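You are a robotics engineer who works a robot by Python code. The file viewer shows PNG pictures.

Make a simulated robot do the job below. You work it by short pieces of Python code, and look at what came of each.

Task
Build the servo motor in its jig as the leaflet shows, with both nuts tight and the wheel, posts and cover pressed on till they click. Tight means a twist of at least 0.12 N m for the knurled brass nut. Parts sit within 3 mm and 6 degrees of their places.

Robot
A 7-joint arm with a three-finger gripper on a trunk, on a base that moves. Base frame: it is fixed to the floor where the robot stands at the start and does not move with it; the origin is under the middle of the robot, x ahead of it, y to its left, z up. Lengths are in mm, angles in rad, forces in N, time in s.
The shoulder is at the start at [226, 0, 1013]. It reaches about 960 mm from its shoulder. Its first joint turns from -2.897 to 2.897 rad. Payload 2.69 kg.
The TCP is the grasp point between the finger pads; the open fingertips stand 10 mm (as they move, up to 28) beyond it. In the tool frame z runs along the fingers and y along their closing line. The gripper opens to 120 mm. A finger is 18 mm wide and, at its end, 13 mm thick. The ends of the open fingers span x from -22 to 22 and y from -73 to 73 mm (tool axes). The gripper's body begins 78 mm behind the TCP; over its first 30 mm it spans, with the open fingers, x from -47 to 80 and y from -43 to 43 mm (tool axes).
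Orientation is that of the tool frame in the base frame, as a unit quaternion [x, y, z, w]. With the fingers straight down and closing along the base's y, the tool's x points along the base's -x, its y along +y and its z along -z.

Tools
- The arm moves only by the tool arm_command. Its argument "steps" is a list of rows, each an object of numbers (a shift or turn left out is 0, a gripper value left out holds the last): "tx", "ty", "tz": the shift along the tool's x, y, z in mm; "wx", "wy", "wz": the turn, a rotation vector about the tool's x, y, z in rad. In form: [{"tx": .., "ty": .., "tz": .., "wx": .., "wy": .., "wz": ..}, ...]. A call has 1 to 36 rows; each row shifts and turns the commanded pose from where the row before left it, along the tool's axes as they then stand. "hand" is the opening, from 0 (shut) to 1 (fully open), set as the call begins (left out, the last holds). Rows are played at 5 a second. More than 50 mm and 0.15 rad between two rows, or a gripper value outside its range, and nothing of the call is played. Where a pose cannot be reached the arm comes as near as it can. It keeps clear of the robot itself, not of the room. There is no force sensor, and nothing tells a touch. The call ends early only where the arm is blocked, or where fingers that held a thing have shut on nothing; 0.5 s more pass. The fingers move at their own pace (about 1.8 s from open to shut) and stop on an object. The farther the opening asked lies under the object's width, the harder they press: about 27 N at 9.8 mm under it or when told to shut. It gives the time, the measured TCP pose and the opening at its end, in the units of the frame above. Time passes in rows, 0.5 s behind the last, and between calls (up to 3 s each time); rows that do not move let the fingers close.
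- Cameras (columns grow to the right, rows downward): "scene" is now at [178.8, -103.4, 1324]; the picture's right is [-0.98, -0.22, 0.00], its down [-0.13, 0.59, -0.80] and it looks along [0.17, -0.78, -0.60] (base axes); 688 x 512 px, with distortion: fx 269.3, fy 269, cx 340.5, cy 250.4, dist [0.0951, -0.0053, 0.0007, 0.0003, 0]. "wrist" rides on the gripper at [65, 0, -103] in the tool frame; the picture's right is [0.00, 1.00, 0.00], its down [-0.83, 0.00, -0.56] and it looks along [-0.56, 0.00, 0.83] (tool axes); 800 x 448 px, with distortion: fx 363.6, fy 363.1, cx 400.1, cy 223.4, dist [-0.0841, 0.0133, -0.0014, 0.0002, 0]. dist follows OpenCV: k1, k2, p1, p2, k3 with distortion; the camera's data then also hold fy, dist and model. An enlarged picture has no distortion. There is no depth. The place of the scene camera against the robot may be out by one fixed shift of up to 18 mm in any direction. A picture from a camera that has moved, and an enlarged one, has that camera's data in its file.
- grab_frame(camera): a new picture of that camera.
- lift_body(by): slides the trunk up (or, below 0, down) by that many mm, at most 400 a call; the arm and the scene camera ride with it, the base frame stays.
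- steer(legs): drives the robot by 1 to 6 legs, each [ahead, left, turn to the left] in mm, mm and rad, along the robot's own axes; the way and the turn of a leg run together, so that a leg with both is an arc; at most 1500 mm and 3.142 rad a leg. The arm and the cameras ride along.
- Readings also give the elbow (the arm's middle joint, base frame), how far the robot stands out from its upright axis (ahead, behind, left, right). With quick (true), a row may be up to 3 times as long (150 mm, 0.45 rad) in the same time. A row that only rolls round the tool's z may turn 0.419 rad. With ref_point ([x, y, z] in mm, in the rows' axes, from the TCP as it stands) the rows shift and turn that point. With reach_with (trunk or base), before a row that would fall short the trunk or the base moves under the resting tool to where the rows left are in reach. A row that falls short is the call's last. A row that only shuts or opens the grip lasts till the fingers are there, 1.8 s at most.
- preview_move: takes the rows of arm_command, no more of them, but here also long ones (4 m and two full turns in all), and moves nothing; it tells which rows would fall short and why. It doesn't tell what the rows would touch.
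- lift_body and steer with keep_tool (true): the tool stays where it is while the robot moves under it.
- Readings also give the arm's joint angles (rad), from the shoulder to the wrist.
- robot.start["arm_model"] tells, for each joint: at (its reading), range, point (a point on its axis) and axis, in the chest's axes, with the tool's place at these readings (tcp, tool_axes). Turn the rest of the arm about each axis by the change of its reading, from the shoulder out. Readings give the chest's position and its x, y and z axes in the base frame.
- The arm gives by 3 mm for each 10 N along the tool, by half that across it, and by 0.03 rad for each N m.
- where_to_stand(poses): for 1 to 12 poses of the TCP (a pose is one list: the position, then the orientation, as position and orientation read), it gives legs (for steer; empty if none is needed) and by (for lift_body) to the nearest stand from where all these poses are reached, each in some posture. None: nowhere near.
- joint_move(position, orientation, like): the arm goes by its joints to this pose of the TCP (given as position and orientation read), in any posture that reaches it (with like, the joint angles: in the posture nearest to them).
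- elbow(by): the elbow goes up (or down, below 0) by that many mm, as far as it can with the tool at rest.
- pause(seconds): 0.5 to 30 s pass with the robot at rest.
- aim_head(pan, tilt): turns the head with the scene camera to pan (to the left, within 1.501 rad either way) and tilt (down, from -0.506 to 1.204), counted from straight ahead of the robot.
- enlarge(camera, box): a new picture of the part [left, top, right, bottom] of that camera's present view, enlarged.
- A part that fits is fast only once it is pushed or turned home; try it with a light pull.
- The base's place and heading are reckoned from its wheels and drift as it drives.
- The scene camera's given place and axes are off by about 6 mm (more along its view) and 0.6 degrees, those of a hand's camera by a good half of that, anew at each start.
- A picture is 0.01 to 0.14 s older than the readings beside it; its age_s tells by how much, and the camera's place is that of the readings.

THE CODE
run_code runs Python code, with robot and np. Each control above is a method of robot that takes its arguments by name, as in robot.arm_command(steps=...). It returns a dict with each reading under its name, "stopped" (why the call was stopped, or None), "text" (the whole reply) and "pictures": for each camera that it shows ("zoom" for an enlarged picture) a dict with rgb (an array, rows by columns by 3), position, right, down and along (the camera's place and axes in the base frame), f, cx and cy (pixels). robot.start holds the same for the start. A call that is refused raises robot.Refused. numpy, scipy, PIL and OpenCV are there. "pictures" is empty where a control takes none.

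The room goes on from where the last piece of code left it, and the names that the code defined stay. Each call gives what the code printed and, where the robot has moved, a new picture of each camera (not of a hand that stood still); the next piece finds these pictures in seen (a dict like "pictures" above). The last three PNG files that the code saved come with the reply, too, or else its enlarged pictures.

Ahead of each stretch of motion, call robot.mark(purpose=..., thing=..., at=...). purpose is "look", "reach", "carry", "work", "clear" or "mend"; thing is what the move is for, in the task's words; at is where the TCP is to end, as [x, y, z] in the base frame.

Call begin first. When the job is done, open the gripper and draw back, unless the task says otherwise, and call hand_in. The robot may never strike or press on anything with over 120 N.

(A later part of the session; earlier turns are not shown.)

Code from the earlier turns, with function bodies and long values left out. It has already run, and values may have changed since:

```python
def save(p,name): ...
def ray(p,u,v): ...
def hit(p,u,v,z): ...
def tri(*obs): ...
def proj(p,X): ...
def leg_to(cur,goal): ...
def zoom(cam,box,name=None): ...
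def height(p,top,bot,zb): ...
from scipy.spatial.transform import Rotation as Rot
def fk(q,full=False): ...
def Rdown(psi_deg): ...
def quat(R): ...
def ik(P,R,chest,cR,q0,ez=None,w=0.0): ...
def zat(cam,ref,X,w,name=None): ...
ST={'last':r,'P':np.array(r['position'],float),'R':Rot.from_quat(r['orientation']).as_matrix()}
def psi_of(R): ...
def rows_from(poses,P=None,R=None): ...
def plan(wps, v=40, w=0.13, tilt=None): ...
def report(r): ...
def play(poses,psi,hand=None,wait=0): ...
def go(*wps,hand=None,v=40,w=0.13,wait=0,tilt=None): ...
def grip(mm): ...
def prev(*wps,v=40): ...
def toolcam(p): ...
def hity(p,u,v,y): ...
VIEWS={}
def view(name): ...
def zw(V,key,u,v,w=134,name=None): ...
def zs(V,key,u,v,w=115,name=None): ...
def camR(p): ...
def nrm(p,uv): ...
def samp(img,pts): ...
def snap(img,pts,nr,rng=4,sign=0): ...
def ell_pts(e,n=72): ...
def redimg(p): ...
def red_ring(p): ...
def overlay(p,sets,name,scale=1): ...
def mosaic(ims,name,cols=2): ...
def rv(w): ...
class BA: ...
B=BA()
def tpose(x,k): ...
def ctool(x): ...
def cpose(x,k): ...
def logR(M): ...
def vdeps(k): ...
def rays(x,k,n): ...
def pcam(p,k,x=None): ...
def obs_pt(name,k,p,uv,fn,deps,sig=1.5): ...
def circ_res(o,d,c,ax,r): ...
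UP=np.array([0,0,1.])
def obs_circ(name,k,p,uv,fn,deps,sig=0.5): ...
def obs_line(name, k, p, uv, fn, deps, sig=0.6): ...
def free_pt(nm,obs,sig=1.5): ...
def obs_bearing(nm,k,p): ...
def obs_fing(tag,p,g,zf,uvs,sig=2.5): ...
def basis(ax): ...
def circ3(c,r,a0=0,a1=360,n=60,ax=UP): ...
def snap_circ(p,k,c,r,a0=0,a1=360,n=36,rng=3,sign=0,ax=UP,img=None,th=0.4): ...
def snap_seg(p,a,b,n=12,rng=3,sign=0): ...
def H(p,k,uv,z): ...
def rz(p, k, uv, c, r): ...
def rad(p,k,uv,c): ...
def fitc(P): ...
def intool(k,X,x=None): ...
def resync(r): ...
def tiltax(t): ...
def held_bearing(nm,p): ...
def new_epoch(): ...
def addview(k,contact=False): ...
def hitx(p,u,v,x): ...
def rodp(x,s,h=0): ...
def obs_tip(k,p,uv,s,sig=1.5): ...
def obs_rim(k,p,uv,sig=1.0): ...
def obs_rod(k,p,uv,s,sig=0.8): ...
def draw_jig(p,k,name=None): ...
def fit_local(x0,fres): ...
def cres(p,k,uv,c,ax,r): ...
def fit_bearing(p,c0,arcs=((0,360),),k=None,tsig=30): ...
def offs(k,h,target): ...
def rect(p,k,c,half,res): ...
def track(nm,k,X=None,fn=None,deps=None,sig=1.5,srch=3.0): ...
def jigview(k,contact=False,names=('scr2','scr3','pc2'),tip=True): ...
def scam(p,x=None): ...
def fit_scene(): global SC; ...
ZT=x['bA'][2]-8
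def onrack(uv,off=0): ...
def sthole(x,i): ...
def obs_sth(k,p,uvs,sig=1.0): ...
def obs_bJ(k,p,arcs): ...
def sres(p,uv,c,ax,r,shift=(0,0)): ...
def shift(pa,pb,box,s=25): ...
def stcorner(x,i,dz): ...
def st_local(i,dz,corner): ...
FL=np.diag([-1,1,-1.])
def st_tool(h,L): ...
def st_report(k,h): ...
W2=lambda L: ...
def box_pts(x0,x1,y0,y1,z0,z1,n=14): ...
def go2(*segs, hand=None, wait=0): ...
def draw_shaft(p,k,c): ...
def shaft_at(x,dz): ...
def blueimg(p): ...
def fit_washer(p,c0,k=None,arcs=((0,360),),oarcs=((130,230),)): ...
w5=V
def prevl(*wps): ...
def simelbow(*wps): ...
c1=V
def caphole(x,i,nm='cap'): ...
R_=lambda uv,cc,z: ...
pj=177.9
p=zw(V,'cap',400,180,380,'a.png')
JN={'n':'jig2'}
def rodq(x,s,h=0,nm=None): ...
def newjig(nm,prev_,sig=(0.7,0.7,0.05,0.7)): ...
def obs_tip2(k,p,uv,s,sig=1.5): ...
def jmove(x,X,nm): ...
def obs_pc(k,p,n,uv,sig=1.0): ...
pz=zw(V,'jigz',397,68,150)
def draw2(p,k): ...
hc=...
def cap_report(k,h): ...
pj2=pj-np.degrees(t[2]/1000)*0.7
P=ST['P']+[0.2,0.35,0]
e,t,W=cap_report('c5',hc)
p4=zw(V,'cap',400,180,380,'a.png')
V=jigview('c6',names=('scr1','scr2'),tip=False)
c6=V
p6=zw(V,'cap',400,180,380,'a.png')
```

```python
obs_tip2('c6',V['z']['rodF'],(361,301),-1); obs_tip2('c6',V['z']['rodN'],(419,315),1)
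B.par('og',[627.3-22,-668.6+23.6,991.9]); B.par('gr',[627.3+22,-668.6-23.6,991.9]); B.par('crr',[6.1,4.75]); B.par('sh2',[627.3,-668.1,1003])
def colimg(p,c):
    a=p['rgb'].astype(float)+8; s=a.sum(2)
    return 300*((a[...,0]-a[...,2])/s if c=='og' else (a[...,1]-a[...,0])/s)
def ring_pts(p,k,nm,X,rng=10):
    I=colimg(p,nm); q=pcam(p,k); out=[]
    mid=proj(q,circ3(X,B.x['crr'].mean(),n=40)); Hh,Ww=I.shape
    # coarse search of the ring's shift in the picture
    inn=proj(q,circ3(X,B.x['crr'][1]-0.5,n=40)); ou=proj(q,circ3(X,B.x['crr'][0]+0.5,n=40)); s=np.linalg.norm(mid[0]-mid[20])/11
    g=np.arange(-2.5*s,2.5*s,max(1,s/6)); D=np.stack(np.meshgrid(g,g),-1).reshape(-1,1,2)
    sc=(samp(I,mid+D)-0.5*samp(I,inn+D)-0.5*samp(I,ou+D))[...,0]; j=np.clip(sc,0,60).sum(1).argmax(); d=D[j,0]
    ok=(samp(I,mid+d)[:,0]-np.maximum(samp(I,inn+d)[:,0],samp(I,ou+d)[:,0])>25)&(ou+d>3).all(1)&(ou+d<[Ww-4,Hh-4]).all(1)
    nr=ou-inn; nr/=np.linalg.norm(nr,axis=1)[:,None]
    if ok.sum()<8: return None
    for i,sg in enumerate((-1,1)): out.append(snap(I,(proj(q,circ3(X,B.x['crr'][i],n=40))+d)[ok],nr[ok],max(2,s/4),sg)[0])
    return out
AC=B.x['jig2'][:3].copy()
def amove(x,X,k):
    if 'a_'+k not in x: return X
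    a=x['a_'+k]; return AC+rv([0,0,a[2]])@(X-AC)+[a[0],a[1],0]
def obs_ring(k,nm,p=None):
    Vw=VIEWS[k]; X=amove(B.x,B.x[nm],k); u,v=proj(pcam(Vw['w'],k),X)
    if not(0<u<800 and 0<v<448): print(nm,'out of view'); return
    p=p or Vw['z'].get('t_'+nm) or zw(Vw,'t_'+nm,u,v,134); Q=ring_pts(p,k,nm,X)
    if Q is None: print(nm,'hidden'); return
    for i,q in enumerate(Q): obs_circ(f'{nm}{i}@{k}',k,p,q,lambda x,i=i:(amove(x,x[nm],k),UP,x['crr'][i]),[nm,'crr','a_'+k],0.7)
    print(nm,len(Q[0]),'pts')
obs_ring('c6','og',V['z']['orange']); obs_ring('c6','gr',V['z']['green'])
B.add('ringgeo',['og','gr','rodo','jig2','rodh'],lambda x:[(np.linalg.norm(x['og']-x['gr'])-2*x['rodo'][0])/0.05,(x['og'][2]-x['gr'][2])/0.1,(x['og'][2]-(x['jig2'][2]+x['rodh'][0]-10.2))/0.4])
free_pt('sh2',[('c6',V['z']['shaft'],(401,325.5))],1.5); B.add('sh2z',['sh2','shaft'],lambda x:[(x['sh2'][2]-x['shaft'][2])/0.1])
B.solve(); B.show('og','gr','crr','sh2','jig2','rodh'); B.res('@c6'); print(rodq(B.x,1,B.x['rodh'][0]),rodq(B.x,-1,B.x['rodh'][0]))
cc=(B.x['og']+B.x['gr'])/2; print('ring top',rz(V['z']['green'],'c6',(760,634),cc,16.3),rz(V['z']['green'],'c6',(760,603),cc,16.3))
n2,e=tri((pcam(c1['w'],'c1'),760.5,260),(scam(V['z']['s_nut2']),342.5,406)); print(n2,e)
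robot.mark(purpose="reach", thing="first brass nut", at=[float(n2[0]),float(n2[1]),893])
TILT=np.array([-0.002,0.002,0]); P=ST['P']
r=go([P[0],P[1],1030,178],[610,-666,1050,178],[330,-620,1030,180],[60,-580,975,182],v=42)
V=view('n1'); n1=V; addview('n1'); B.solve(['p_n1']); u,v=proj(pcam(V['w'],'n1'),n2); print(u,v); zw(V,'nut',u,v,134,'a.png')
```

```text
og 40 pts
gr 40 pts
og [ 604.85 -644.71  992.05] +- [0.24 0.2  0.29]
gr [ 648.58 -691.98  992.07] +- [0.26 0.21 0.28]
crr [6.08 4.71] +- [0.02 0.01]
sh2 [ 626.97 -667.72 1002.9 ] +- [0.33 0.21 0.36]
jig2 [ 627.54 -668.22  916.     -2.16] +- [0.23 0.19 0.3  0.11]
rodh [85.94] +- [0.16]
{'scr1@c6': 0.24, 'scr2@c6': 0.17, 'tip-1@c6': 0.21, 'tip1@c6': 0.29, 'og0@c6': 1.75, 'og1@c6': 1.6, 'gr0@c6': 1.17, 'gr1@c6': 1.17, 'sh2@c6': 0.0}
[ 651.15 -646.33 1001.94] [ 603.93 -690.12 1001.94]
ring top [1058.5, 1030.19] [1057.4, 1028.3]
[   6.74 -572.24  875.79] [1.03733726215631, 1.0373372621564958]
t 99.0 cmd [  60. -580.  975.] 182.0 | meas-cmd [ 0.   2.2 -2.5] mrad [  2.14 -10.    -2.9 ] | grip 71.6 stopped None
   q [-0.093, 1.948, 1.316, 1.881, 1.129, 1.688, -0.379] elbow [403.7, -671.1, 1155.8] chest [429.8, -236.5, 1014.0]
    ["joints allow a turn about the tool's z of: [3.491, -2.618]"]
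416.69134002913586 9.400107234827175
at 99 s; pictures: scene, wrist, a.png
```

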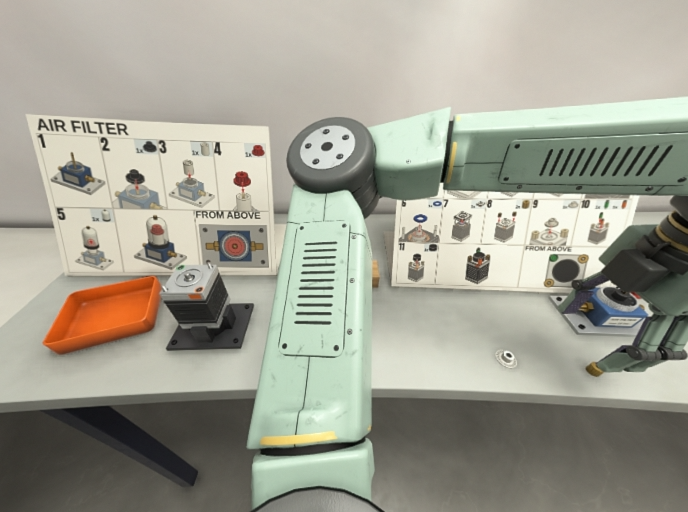

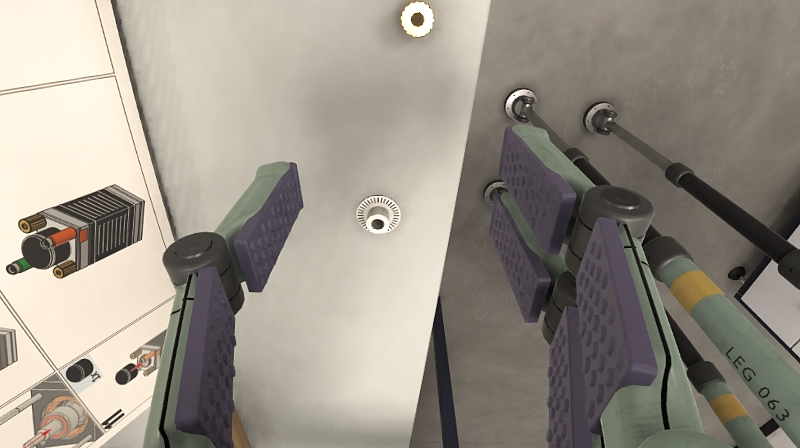

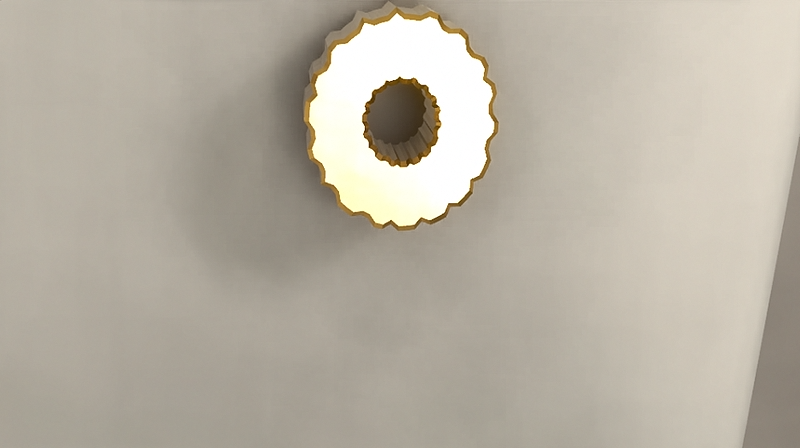

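```python
zw(V,'wheel',378,214,134)
B.par('nut2',n2); free_pt('nut2',[('n1',V['z']['nut'],(401.5,122))],1.5)
mosaic([c1['z']['nut2'],overlay(c6['z']['orange'],ring_pts(c6['z']['orange'],'c6','og',B.x['og'])+[proj(pcam(c6['z']['orange'],'c6'),circ3(B.x['og'],6.08))],None),overlay(c6['z']['green'],ring_pts(c6['z']['green'],'c6','gr',B.x['gr'])+[proj(pcam(c6['z']['green'],'c6'),circ3(B.x['gr'],6.08))],None)],'b.png')
n2,e=tri((pcam(c1['w'],'c1'),760.5,260),(pcam(V['z']['nut'],'n1'),401.5,122)); print(n2,e)
T=np.r_[n2[:2],912]-[0,1.3,-2]
r=go([T[0]+6,T[1]-1,942,183],[*T,183],hand=30/120,v=28,wait=1)
V=view('n2'); n2v=V; addview('n2'); B.solve(['p_n2']); p=zw(V,'nut',400,150,134); q=pcam(p,'n2')
overlay(p,[proj(q,circ3(n2,7.8)),proj(q,circ3([*n2[:2],ZT],7.8))],'a.png')
```

```text
[  10.69 -572.35  877.1 ] [0.7117589218325447, 0.7117589218326053]
t 100.3 cmd [  10.69 -573.65  914.  ] 183.0 | meas-cmd [ 0.01  1.45 -2.2 ] mrad [ 1.99 -2.01 -6.37] | grip 30.5 stopped None
   q [0.042, 1.888, 1.464, 1.829, 1.236, 1.588, -0.421] elbow [356.9, -671.5, 1127.3] chest [429.8, -236.4, 1014.0]
    ["joints allow a turn about the tool's z of: [3.491, -2.618]"]
at 100 s; pictures: scene, wrist, b.png, a.png
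```

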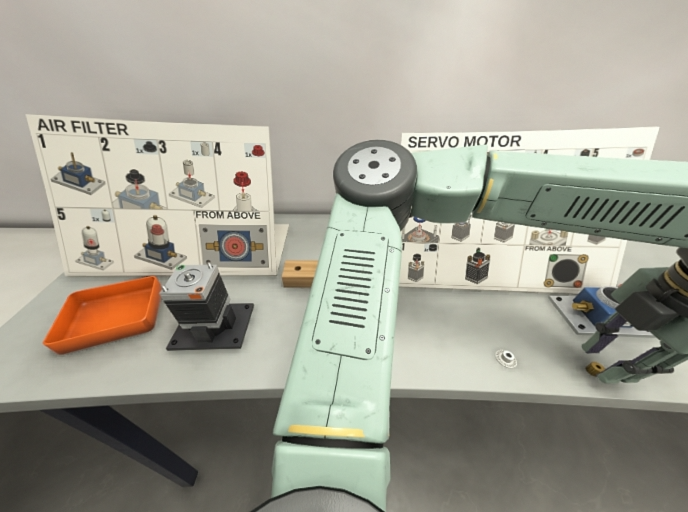

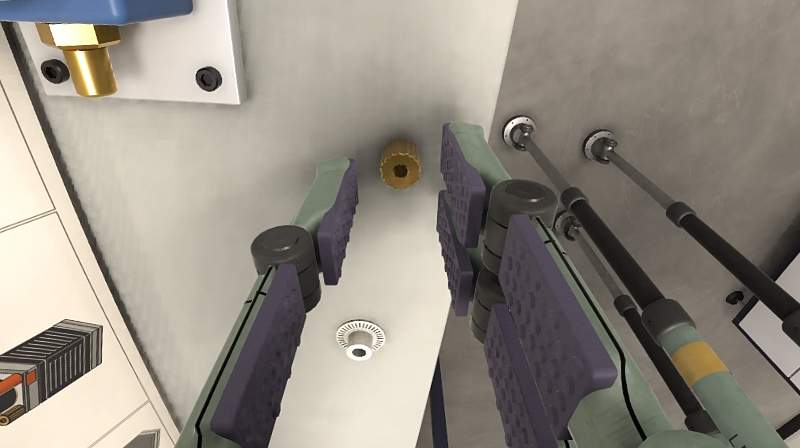

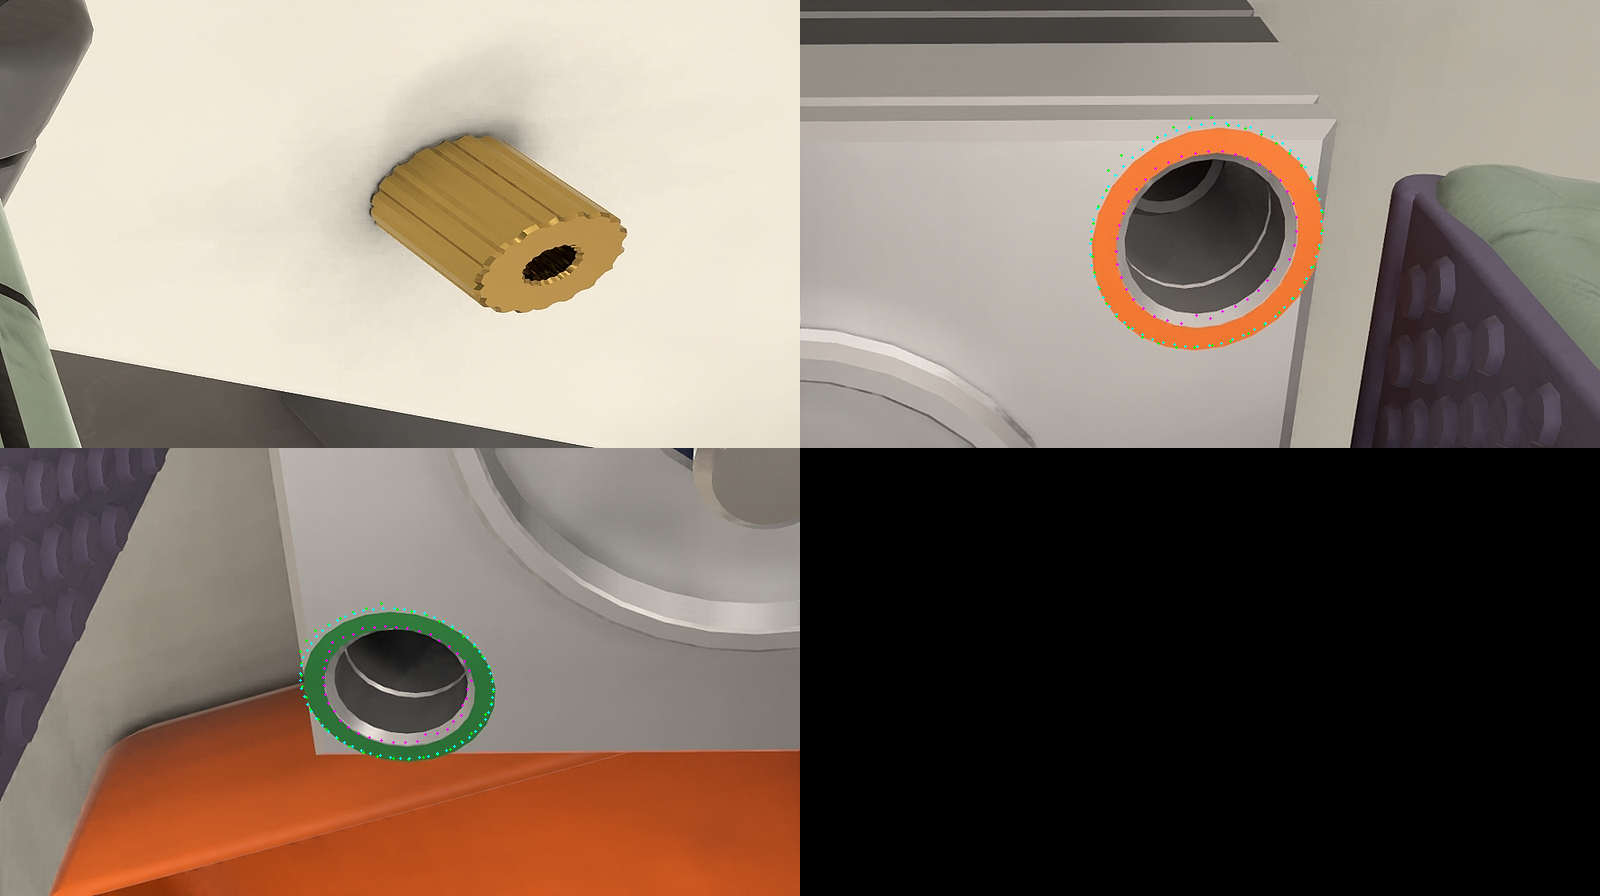

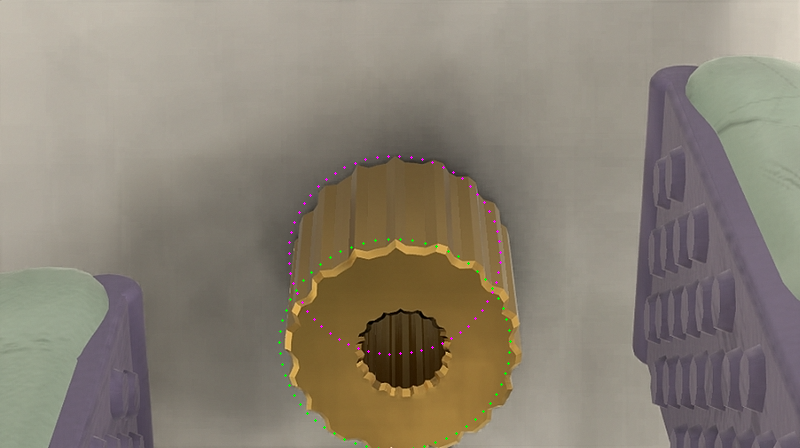

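```python
def ring_pts(p,k,nm,X,rng=10):
    I=colimg(p,nm); q=pcam(p,k); out=[]; r0,r1_=6.1,4.7
    C=lambda r_:proj(q,circ3(X,r_,n=40)); mid=C(5.4); Hh,Ww=I.shape
    inn=C(r1_-0.35); ou=C(r0+0.35); a=C(r1_+0.3); b=C(r0-0.3); s=np.linalg.norm(mid[0]-mid[20])/11
    g=np.arange(-2.5*s,2.5*s,max(1,s/8)); D=np.stack(np.meshgrid(g,g),-1).reshape(-1,1,2)
    sc=0.5*(samp(I,a+D)+samp(I,b+D)-samp(I,inn+D)-samp(I,ou+D))[...,0]; t=np.clip(sc,0,None).sum(1); d=D[t>0.97*t.max(),0].mean(0)
    con=samp(I,mid+d)[:,0]-np.maximum(samp(I,inn+d)[:,0],samp(I,ou+d)[:,0])
    ok=(con>max(20,0.5*np.percentile(con,85)))&(ou+d>3).all(1)&(ou+d<[Ww-4,Hh-4]).all(1)
    nr=ou-inn; nr/=np.linalg.norm(nr,axis=1)[:,None]
    if ok.sum()<8: return None
    for r_,sg in ((r0,-1),(r1_,1)): out.append(snap(I,(C(r_)+d)[ok],nr[ok],int(max(3,s/2)),sg)[0])
    return out
obs_ring('c6','og',c6['z']['orange']); obs_ring('c6','gr',c6['z']['green'])
free_pt('nut2',[('c1',c1['z']['nut2'],(551,264)),('n2',p,(404,355))],2)
zw(V,'wheel',360,340,134)
B.solve(); B.show('og','gr','crr','jig2','nut2','p_n2'); B.res('@c6'); B.res('nut2')
cc=(B.x['og']+B.x['gr'])/2; print(cc,'ring top',rz(c6['z']['green'],'c6',(760,186),cc,16.3),rz(c6['z']['green'],'c6',(760,155),cc,16.3),rz(c6['z']['green'],'c6',(760,202),cc,17.9))
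n2=B.x['nut2']; print('r',rad(p,'n2',(285,345),n2),rad(p,'n2',(522,355),n2),'bottom',rz(p,'n2',(397,157),n2,8),intool('n2',n2))
```

```text
og 40 pts
gr 40 pts
og [ 605.11 -644.6   992.1 ] +- [0.24 0.19 0.29]
gr [ 648.89 -691.83  992.12] +- [0.26 0.21 0.28]
crr [6.04 4.77] +- [0.02 0.01]
jig2 [ 627.57 -668.2   916.03   -2.18] +- [0.23 0.19 0.3  0.11]
nut2 [  10.85 -571.84  877.87] +- [0.39 0.33 0.65]
p_n2 [-0.24  0.77 -2.12  1.89 -2.79 -5.21] +- [0.39 0.32 0.44 1.28 1.27 1.3 ]
{'scr1@c6': 0.22, 'scr2@c6': 0.17, 'tip-1@c6': 0.2, 'tip1@c6': 0.3, 'og0@c6': 0.21, 'og1@c6': 0.2, 'gr0@c6': 0.17, 'gr1@c6': 0.34, 'sh2@c6': 0.0}
{'nut2@n1': 0.06, 'nut2@c1': 0.22, 'nut2@n2': 0.07}
[ 627.   -668.22  992.11] ring top [1038.05, 995.19] [1036.21, 992.02] [1041.05, 994.71]
r -8.04 7.91 bottom [862.0, 818.99] [-0.42  1.03 34.01]
at 100 s; pictures: 439_zoom.png
```

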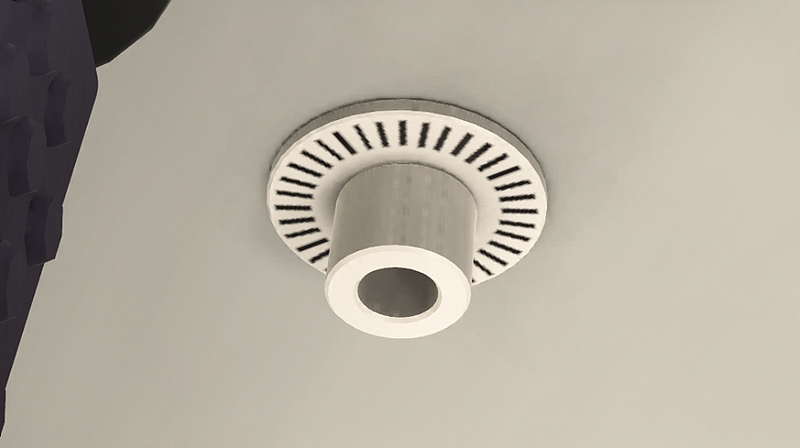

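```python
d=intool('n2',n2)-[0,0.6,15.0]; T=ST['P']+ST['R']@d
r=go([*T,183],v=10)
r=grip(9.5)
V=view('n3'); n3=V; p=zw(V,'nut',400,182,134); q=pcam(p,None); hn=np.array([0,0.6,15.0])
overlay(p,[proj(q,circ3(hn,7.8)),proj(q,circ3(hn+[0,0,16],8)),proj(q,circ3(hn,3.2,n=20))],'a.png')
```

```text
t 101.3 cmd [  11.05 -573.24  894.99] 183.0 | meas-cmd [-0.15  1.64 -2.19] mrad [ 3.99 -1.95 -6.37] | grip 30.5 stopped None
   q [0.04, 1.868, 1.492, 1.85, 1.262, 1.562, -0.429] elbow [357.3, -672.9, 1120.5] chest [429.8, -236.4, 1014.0]
    ["joints allow a turn about the tool's z of: [3.491, -2.618]"]
t 102.1 cmd [  11.05 -573.24  894.99] 183.0 | meas-cmd [-0.15  1.54 -2.49] mrad [ 3.99 -1.95 -6.37] | grip 14.2 stopped None
   q [0.04, 1.868, 1.492, 1.85, 1.264, 1.56, -0.429] elbow [357.3, -672.9, 1120.5] chest [429.8, -236.4, 1014.0]
    ["joints allow a turn about the tool's z of: [3.491, -2.618]"]
at 102 s; pictures: scene, wrist, a.png
```

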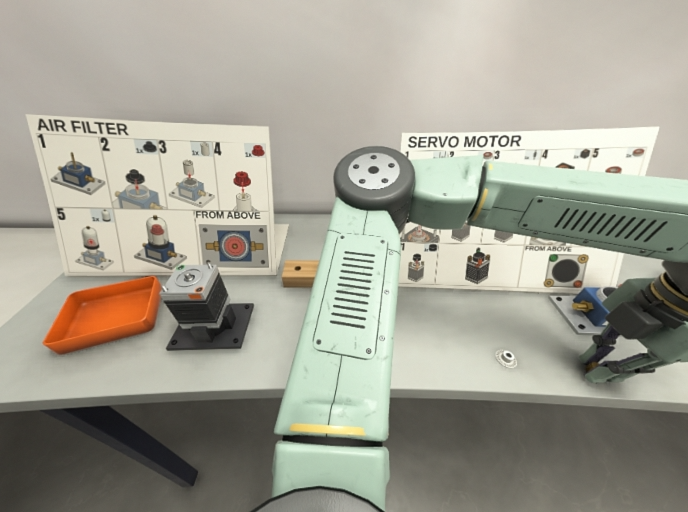

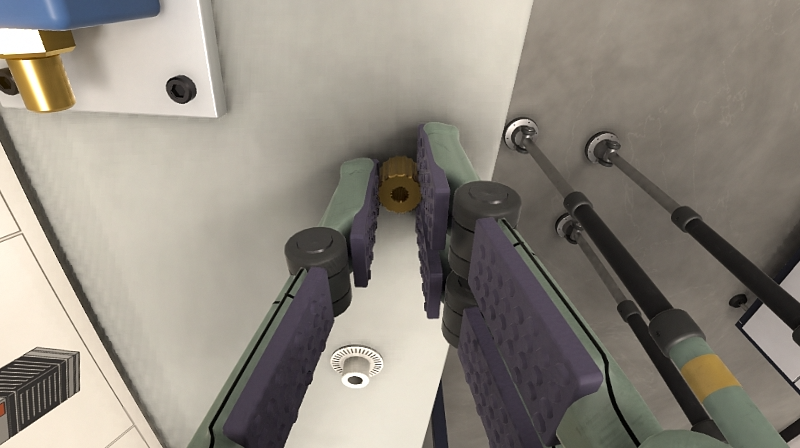

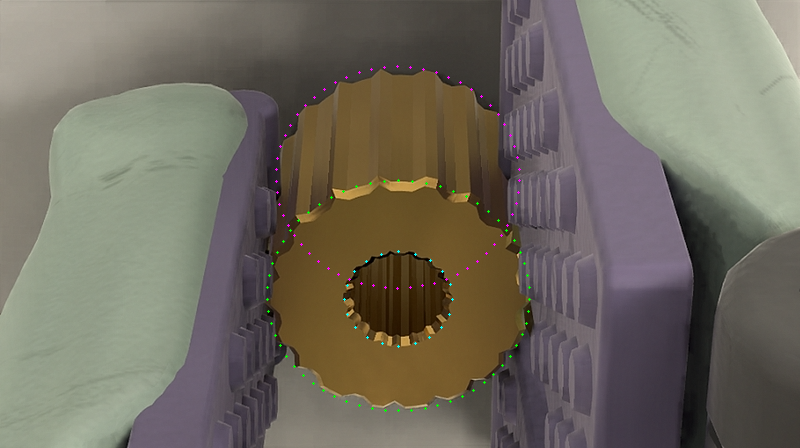

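```python
RN=rodq(B.x,1,B.x['rodh'][0]); RF=rodq(B.x,-1,B.x['rodh'][0])
robot.mark(purpose="carry", thing="first brass nut", at=[float(RN[0]),float(RN[1]),1026])
TILT=np.array([-0.001,0.001,0]); P=ST['P']; T=RN-Rdown(250)@(hn+[0,0,16])+[0,0,6]-[0.2,0.2,-1.4]
r=go2(([[P[0],P[1],P[2]+9,183]],5),([[25,-574,950,184],[330,-612,1040,215],[620,-643,1058,247],[*T,250]],30),wait=1)
def topview(k,contact=False,free=True):
    V=view(k); addview(k,contact); B.solve(['p_'+k])
    if free: B.par('a_'+k,[0,0,0],[0.4,0.4,8])
    for nm in ('og','gr'): obs_ring(k,nm)
    B.solve(['p_'+k,'a_'+k]); return V
def lm(x,nm,k):
    X={'rodN':lambda:rodq(x,1,x['rodh'][0],'jig2'),'rodF':lambda:rodq(x,-1,x['rodh'][0],'jig2')}.get(nm,lambda:x[nm])()
    return amove(x,X,k)
def draw_top(p,k,name=None,extra=[]):
    x=B.x; q=pcam(p,k) if p['rgb'].shape[1]==800 else scam(p)
    S=[np.r_[proj(q,circ3(lm(x,'rodN',k),1.5,n=12)),proj(q,circ3(lm(x,'rodF',k),1.5,n=12)),proj(q,circ3(lm(x,'sh2',k),2.9,n=20))],np.r_[proj(q,circ3(lm(x,'og',k),6.04,n=30)),proj(q,circ3(lm(x,'gr',k),6.04,n=30))]]+[proj(q,e) for e in extra]
    return overlay(p,S,name)
def toW(k,h):
    P,R=tpose(B.x,k); return P+np.array(h)@R.T
V=topview('n4'); n4=V; B.show('p_n4','a_n4')
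p=zw(V,'nut',400,182,134); q=pcam(p,None); im1=overlay(p,[proj(q,circ3(hn,7.8)),proj(q,circ3(hn+[0,0,16],8)),proj(q,circ3(hn,3.2,n=20))],None)
im2=draw_top(zw(V,'top',410,120,260),'n4'); mosaic([im1,im2],'a.png',1)
draw_top(zs(V,'hand',180,270,115),'n4','b.png',[circ3(toW('n4',hn+[0,0,16]),8,n=30)])
print(offs('n4',hn+[0,0,16],lm(B.x,'rodN','n4')))
```

```text
t 108.1 cmd [ 651.55 -646.72 1040.36] 250.0 | meas-cmd [-0.55 -0.68 -1.36] mrad [-2.94  1.13 -6.34] | grip 14.2 stopped None
   q [-1.742, 1.895, 1.056, 1.941, 1.056, 1.892, -0.07] elbow [762.1, -327.8, 1142.8] chest [430.0, -236.3, 1013.3]
    ["joints allow a turn about the tool's z of: [3.142, -0.175]"]
og 40 pts
gr 39 pts
p_n4 [-0.65 -0.04 -0.51 -1.22  0.4  -5.2 ] +- [0.3  0.3  0.07 1.22 1.21 1.26]
a_n4 [-0.   -0.33 -0.85] +- [0.3  0.3  1.32]
[ 0.91 -0.05 -6.89]
at 108 s; pictures: scene, wrist, a.png, b.png
```

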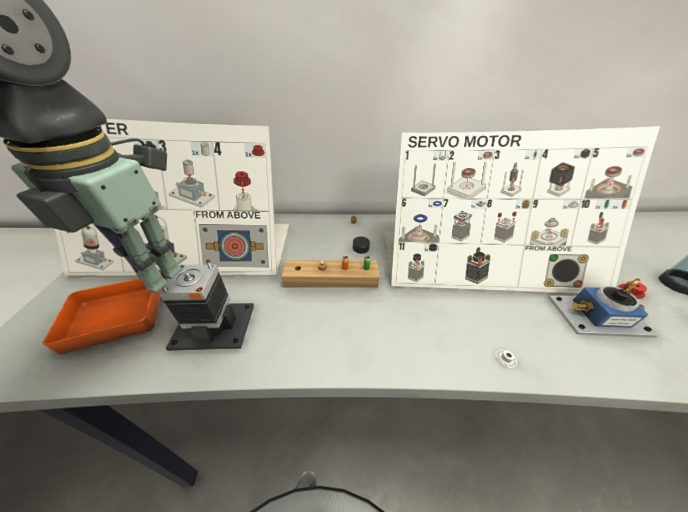

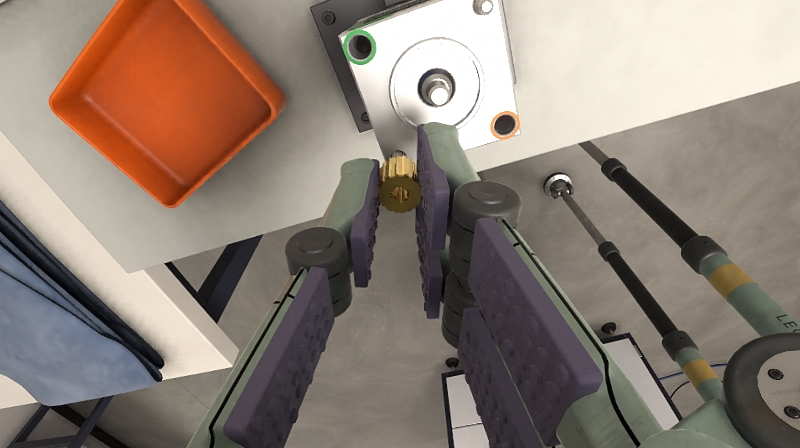

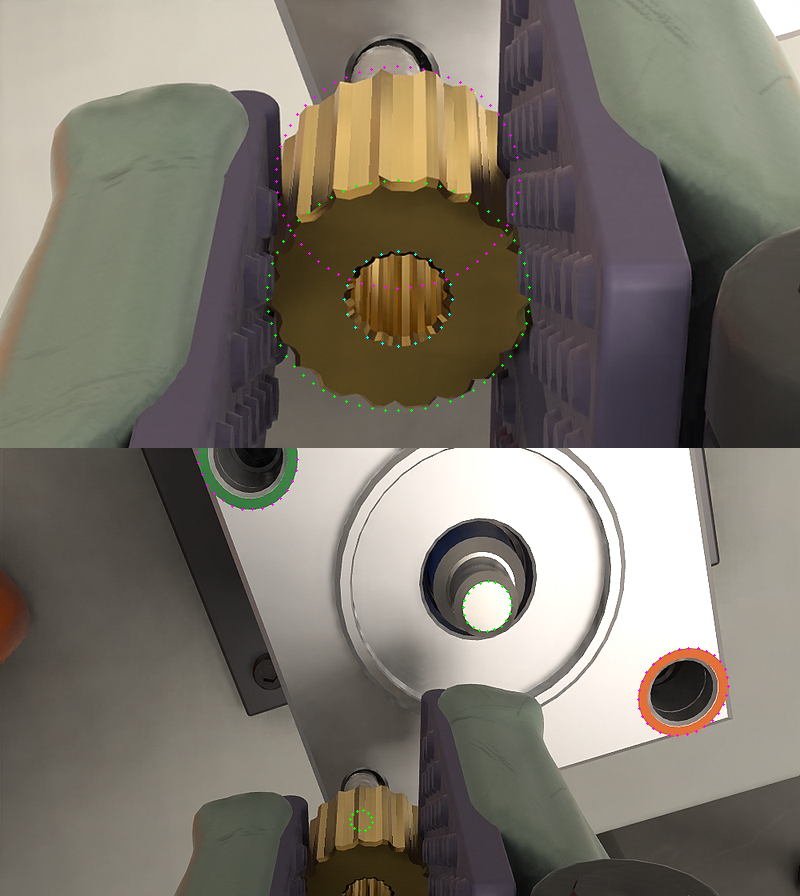

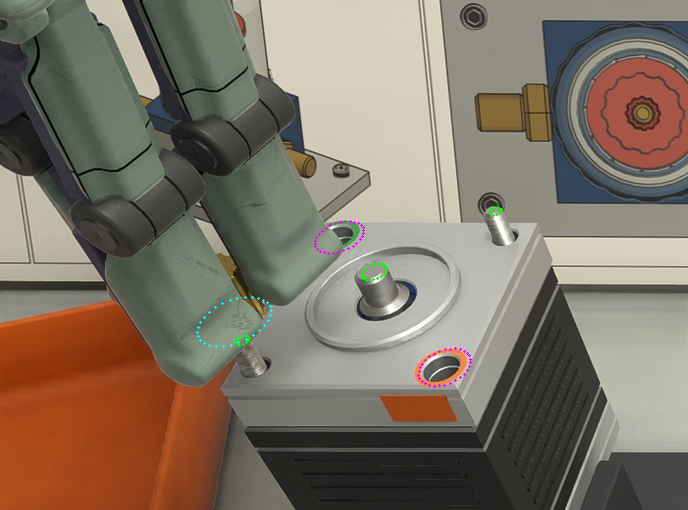

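```python
def nut_state(k,rod,ref):
    V=VIEWS[k]; d=offs(k,hn+[0,0,16],lm(B.x,rod,k)); p=zw(V,'nut',400,182,134)
    gap=toW(k,hn+[0,0,16])[2]-B.x['og'][2]
    print(k,'rod-nut',d[:2],'gap to cap (no slip)',round(gap,2),'z lag',round(B.x['p_'+k][2],2))
    q=pcam(p,None); return gap,overlay(p,[proj(q,circ3(hn,7.8)),proj(q,circ3(hn+[0,0,16],8)),proj(q,circ3(hn,3.2,n=20))],None)
P=ST['P']+[0.7,-0.05,0]
r=go([P[0],P[1],P[2]-5,250],[P[0],P[1],P[2]-11,250],v=3,wait=1)
V=topview('n5',contact=True); g,im1=nut_state('n5','rodN',n4); ims=[im1]
if B.x['p_n5'][2]<0:
    r=go([P[0],P[1],P[2]-15,250],v=2,wait=1)
    V=topview('n6',contact=True); g,im2=nut_state('n6','rodN',n4); ims.append(im2)
mosaic(ims,'a.png',1); zs(V,'hand',180,275,115,'b.png')
```

```text
t 109.4 cmd [ 652.25 -646.77 1029.36] 250.0 | meas-cmd [-0.15 -0.83 -0.86] mrad [-1.79 -0.51 -6.34] | grip 14.2 stopped None
   q [-1.745, 1.88, 1.072, 1.96, 1.073, 1.878, -0.072] elbow [762.0, -324.4, 1137.6] chest [430.0, -236.3, 1013.3]
    ["joints allow a turn about the tool's z of: [3.142, -0.349]"]
og 40 pts
gr 40 pts
n5 rod-nut [0.01 0.36] gap to cap (no slip) 5.81 z lag -0.46
t 110.3 cmd [ 652.25 -646.77 1025.36] 250.0 | meas-cmd [-0.15 -0.83  1.94] mrad [-3.43 -1.66 -6.34] | grip 14.2 stopped None
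   q [-1.777, 1.929, 1.108, 1.967, 1.049, 1.822, -0.042] elbow [758.1, -315.2, 1156.8] chest [429.5, -236.0, 1013.1]
    ["joints allow a turn about the tool's z of: [3.142, 0.0]"]
og 40 pts
gr 40 pts
n6 rod-nut [-0.04  0.02] gap to cap (no slip) 4.05 z lag 1.79
at 110 s; pictures: scene, wrist, a.png, b.png
```

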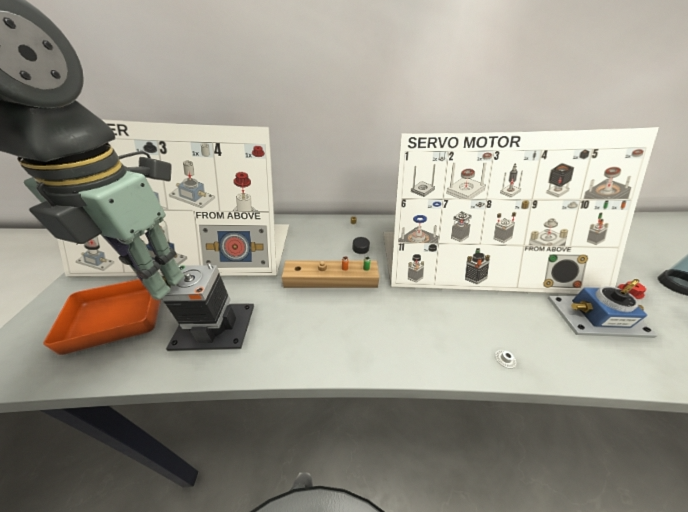

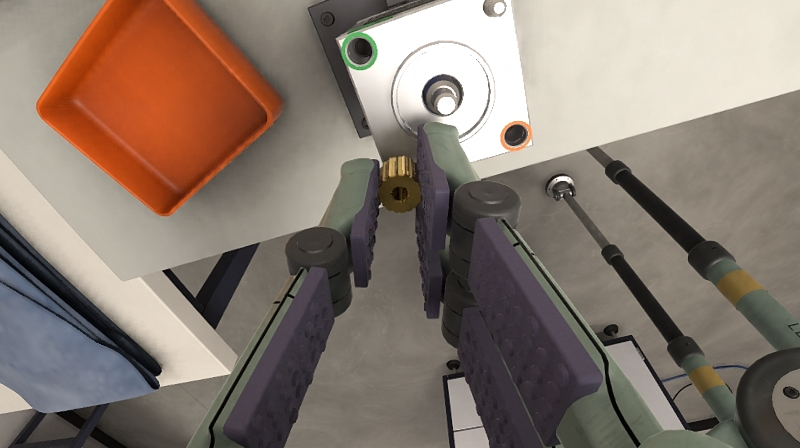

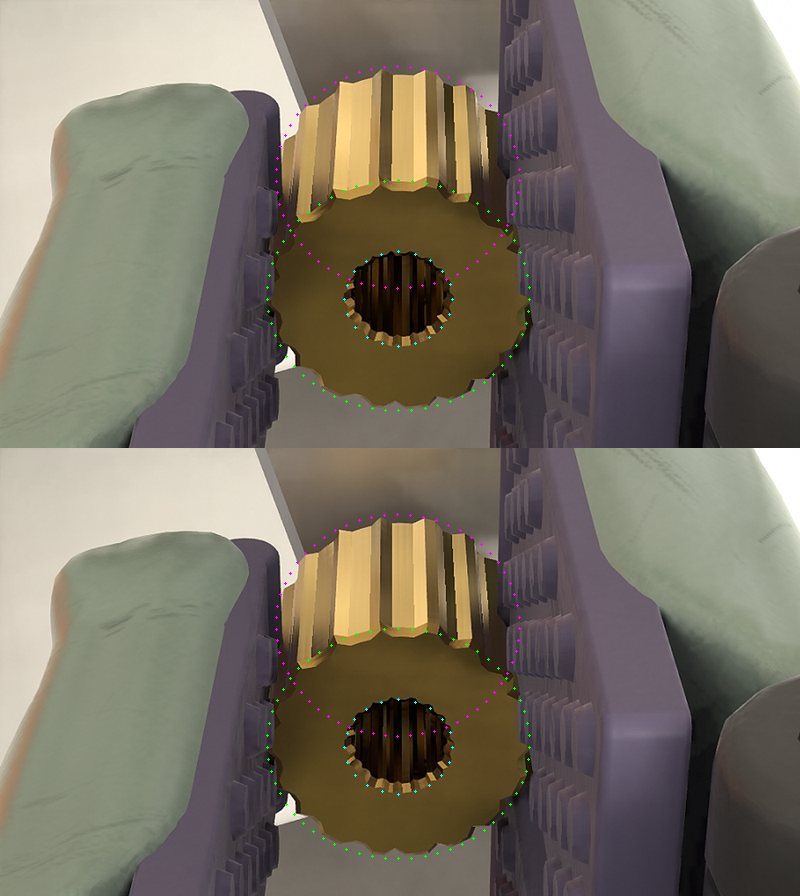

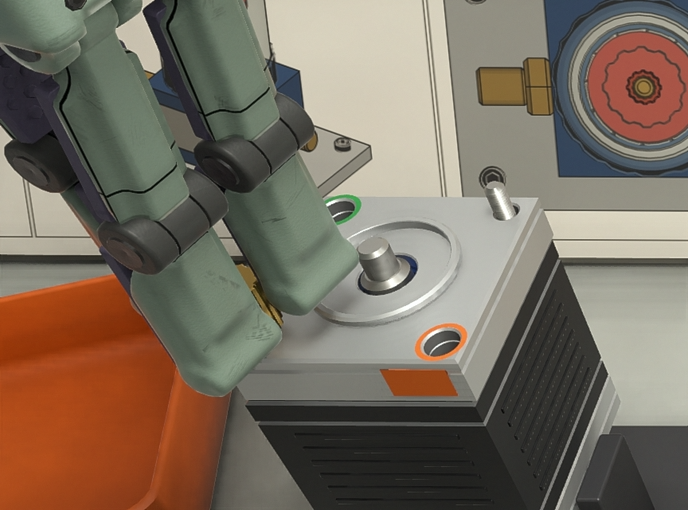

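```python
def turn_poses(psi1,dz=0,h=None,step=0.145,dxy=(0,0)):
    h=hn if h is None else h; psi0=ST['psi']; n=max(1,int(np.ceil(abs(np.radians(psi1-psi0))/step)))
    Tm=ST['R']@Rdown(psi0).T; C=ST['P']+ST['R']@h; out=[]
    for a in np.arange(1,n+1)/n:
        R=Tm@Rdown(psi0+(psi1-psi0)*a); out.append((C-R@h+np.array([dxy[0],dxy[1],dz])*a,R))
    return out
robot.mark(purpose="work", thing="first brass nut", at=ST['P'].tolist())
r=play(turn_poses(82,0.0),82,wait=1)
V=topview('n7',contact=True); B.show('p_n7','a_n7'); g,im=nut_state('n7','rodN',n4); save(im,'a.png'); zs(V,'hand',180,275,115,'b.png')
```

```text
t 114.9 cmd [ 651.09 -646.48 1025.36] 82 | meas-cmd [0.21 0.18 1.34] mrad [ 2.11 -5.33 -0.47] | grip 13.7 stopped None
   q [-1.733, 1.861, 1.065, 1.965, 1.087, 1.899, 2.84] elbow [767.0, -329.3, 1132.1] chest [429.8, -236.7, 1012.5]
    ["joints allow a turn about the tool's z of: [0.175, -0.524]"]
og 40 pts
gr 36 pts
p_n7 [-0.49  0.08  1.26  2.16 -4.24 -0.12] +- [0.33 0.33 0.09 1.31 1.29 1.38]
a_n7 [ -0.06   0.03 -10.24] +- [0.33 0.33 1.65]
n7 rod-nut [ 0.05 -0.08] gap to cap (no slip) 3.53 z lag 1.26
at 115 s; pictures: scene, wrist, a.png, b.png
```

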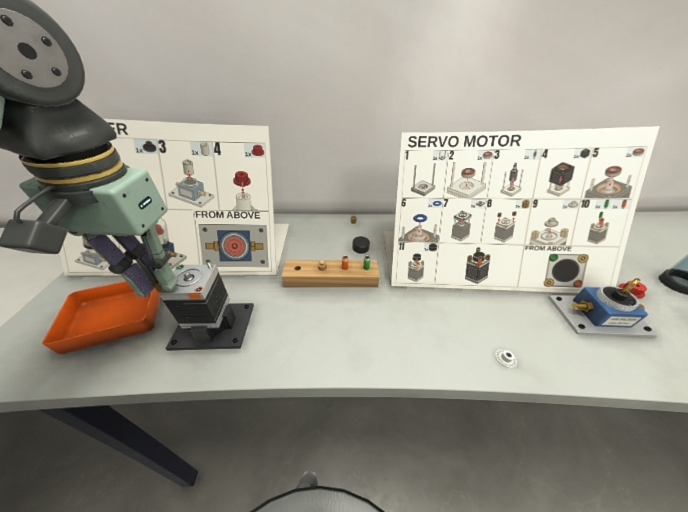

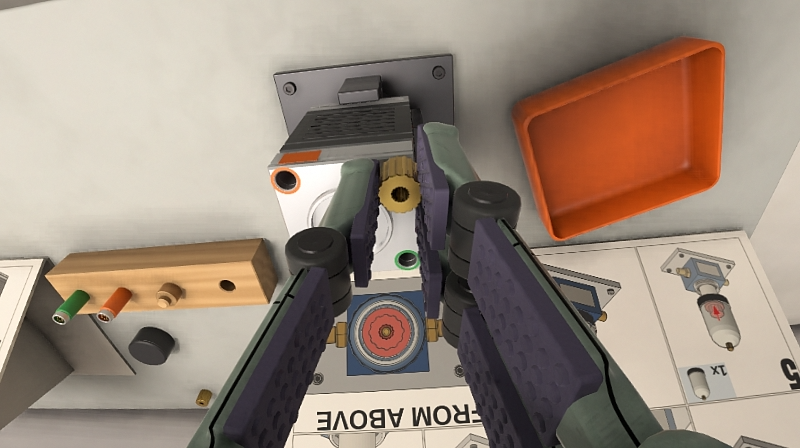

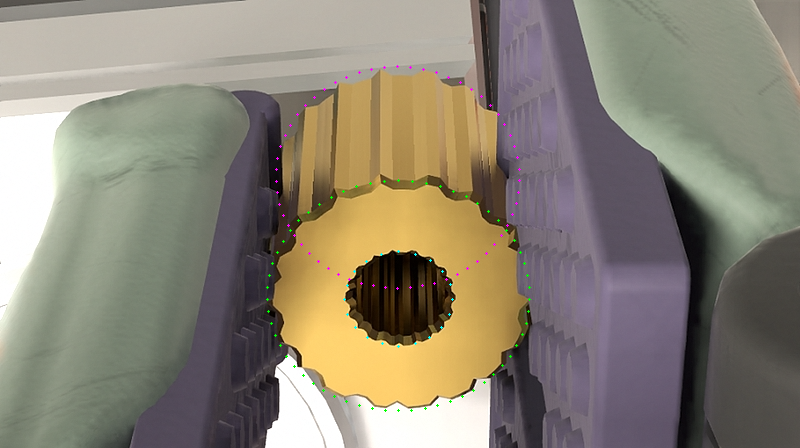

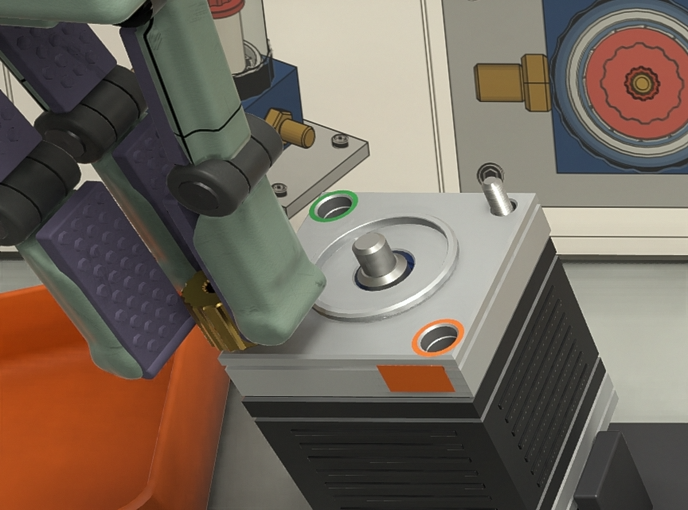

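```python
zw(V,'nut1',204,397,134); zw(V,'cover',152,346,134); zw(V,'posts',92,305,134)
q=pcam(n4['z']['top'],None)
for z in (26,23,20):
    print(z,[round(float(np.linalg.norm(hit(q,*uv,z)[:2]-hn[:2])),1) for uv in [(470,236),(500,240),(530,247),(540,255),(543,275)]])
print(robot.preview_move(steps=[dict(tz=-5.)]+[dict(wz=-0.405)]*14)['text'])
print(robot.preview_move(steps=[dict(tz=-5.)]+[dict(wz=-0.415)]*14)['text'])
p=V['z']['s_hand']; qs=scam(p); c=lm(B.x,'rodN','n7')
im=overlay(p,[proj(qs,circ3([c[0],c[1],992.1+3.5],8,n=40)),proj(qs,circ3(lm(B.x,'og','n7'),6.04,n=30))],None,3); save(im[700:1300,400:1500],'a.png')
```

```text
26 [25.2, 26.6, 28.1, 28.3, 27.1]
23 [25.9, 27.2, 28.6, 28.7, 27.4]
20 [26.7, 27.8, 29.1, 29.1, 27.8]
every row is in reach
every row is in reach
at 115 s; pictures: scene, wrist, a.png
```

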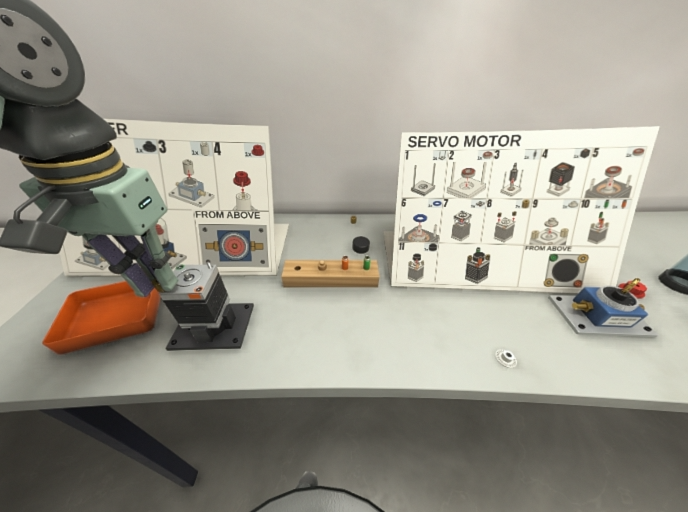

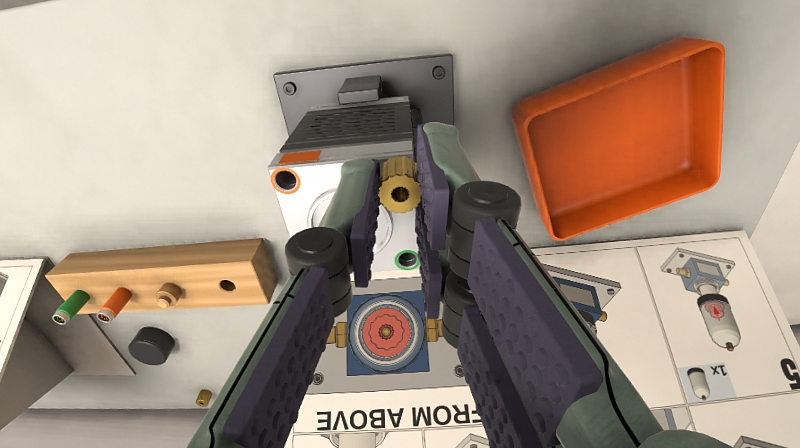

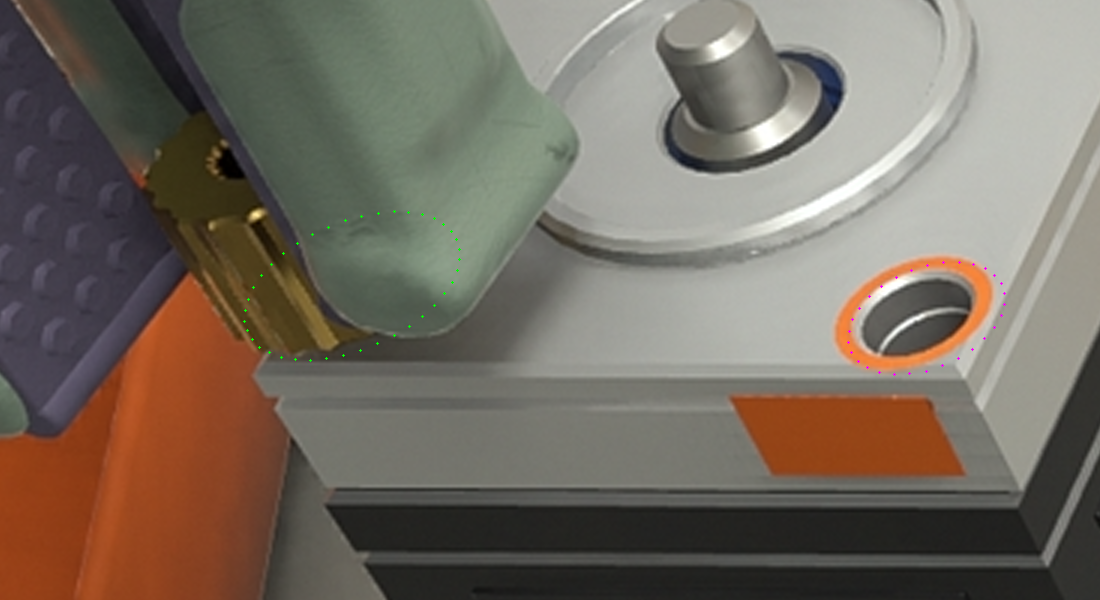

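```python
def roll(psi1,pre=(),hand=None,step=0.40,h=None,wait=0):
    # pre: world shifts played first, then pure rolls about the nut's axis
    h=np.array([hn[0],hn[1],0.]) if h is None else h; rows=[]; C=ST['P']+ST['R']@h; R=ST['R'].copy()
    for s in pre:
        t=R.T@np.array(s,float); rows.append(dict(tx=float(t[0]),ty=float(t[1]),tz=float(t[2]))); C=C+s
    a=np.radians(ST['psi']-psi1); n=max(1,int(np.ceil(abs(a)/step+0.8))); wt=np.ones(n)
    if n>3: wt[0]=wt[-1]=0.6
    rows+=[dict(wz=float(a*w_/wt.sum())) for w_ in wt]+[dict(tx=0.0)]*wait
    R=R@Rot.from_rotvec([0,0,a]).as_matrix(); kw={} if hand is None else {'hand':hand/120}
    r=robot.arm_command(steps=rows,ref_point=[float(v) for v in h],**kw)
    ST['P'],ST['R'],ST['psi'],ST['last']=C-R@h,R,psi1,r; report(r); return r
r=roll(405,pre=[[0,0,1.5],[0,0,1.0],[0,0,2.6]],hand=23)
V=topview('n8',contact=False); B.show('p_n8','a_n8'); c=lm(B.x,'rodN','n8'); print(intool('n8',c))
def draw_nut(k,rod,top,name=None):
    p=zw(VIEWS[k],'nut',400,178,134); c=lm(B.x,rod,k); q=pcam(p,k); X=np.r_[c[:2],top]
    return overlay(p,[proj(q,circ3(X,7.8)),proj(q,circ3(X-[0,0,16],8)),proj(q,circ3(X,3.2,n=20))],name)
draw_nut('n8','rodN',1011.6,'a.png'); zs(V,'hand',180,275,115,'b.png')
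```

```text
t 118.8 cmd [ 651.26 -646.14 1030.46] 405 | meas-cmd [-0.16 -0.96  0.24] mrad [-0.08 -3.61  2.34] | grip 23.3 stopped None
   q [-1.78, 1.946, 1.105, 1.963, 1.035, 1.819, -2.752] elbow [756.6, -320.9, 1158.4] chest [429.9, -236.8, 1013.0]
    ["joints allow a turn about the tool's z of: [5.76, 0.0]"]
og hidden
gr hidden
p_n8 [-0.79 -0.18 -0.38 -0.51 -3.79  2.18] +- [0.44 0.44 0.44 1.26 1.27 1.27]
a_n8 [0. 0. 0.] +- [0.4 0.4 8. ]
[ 0.48  0.42 28.12]
at 119 s; pictures: scene, wrist, a.png, b.png
```

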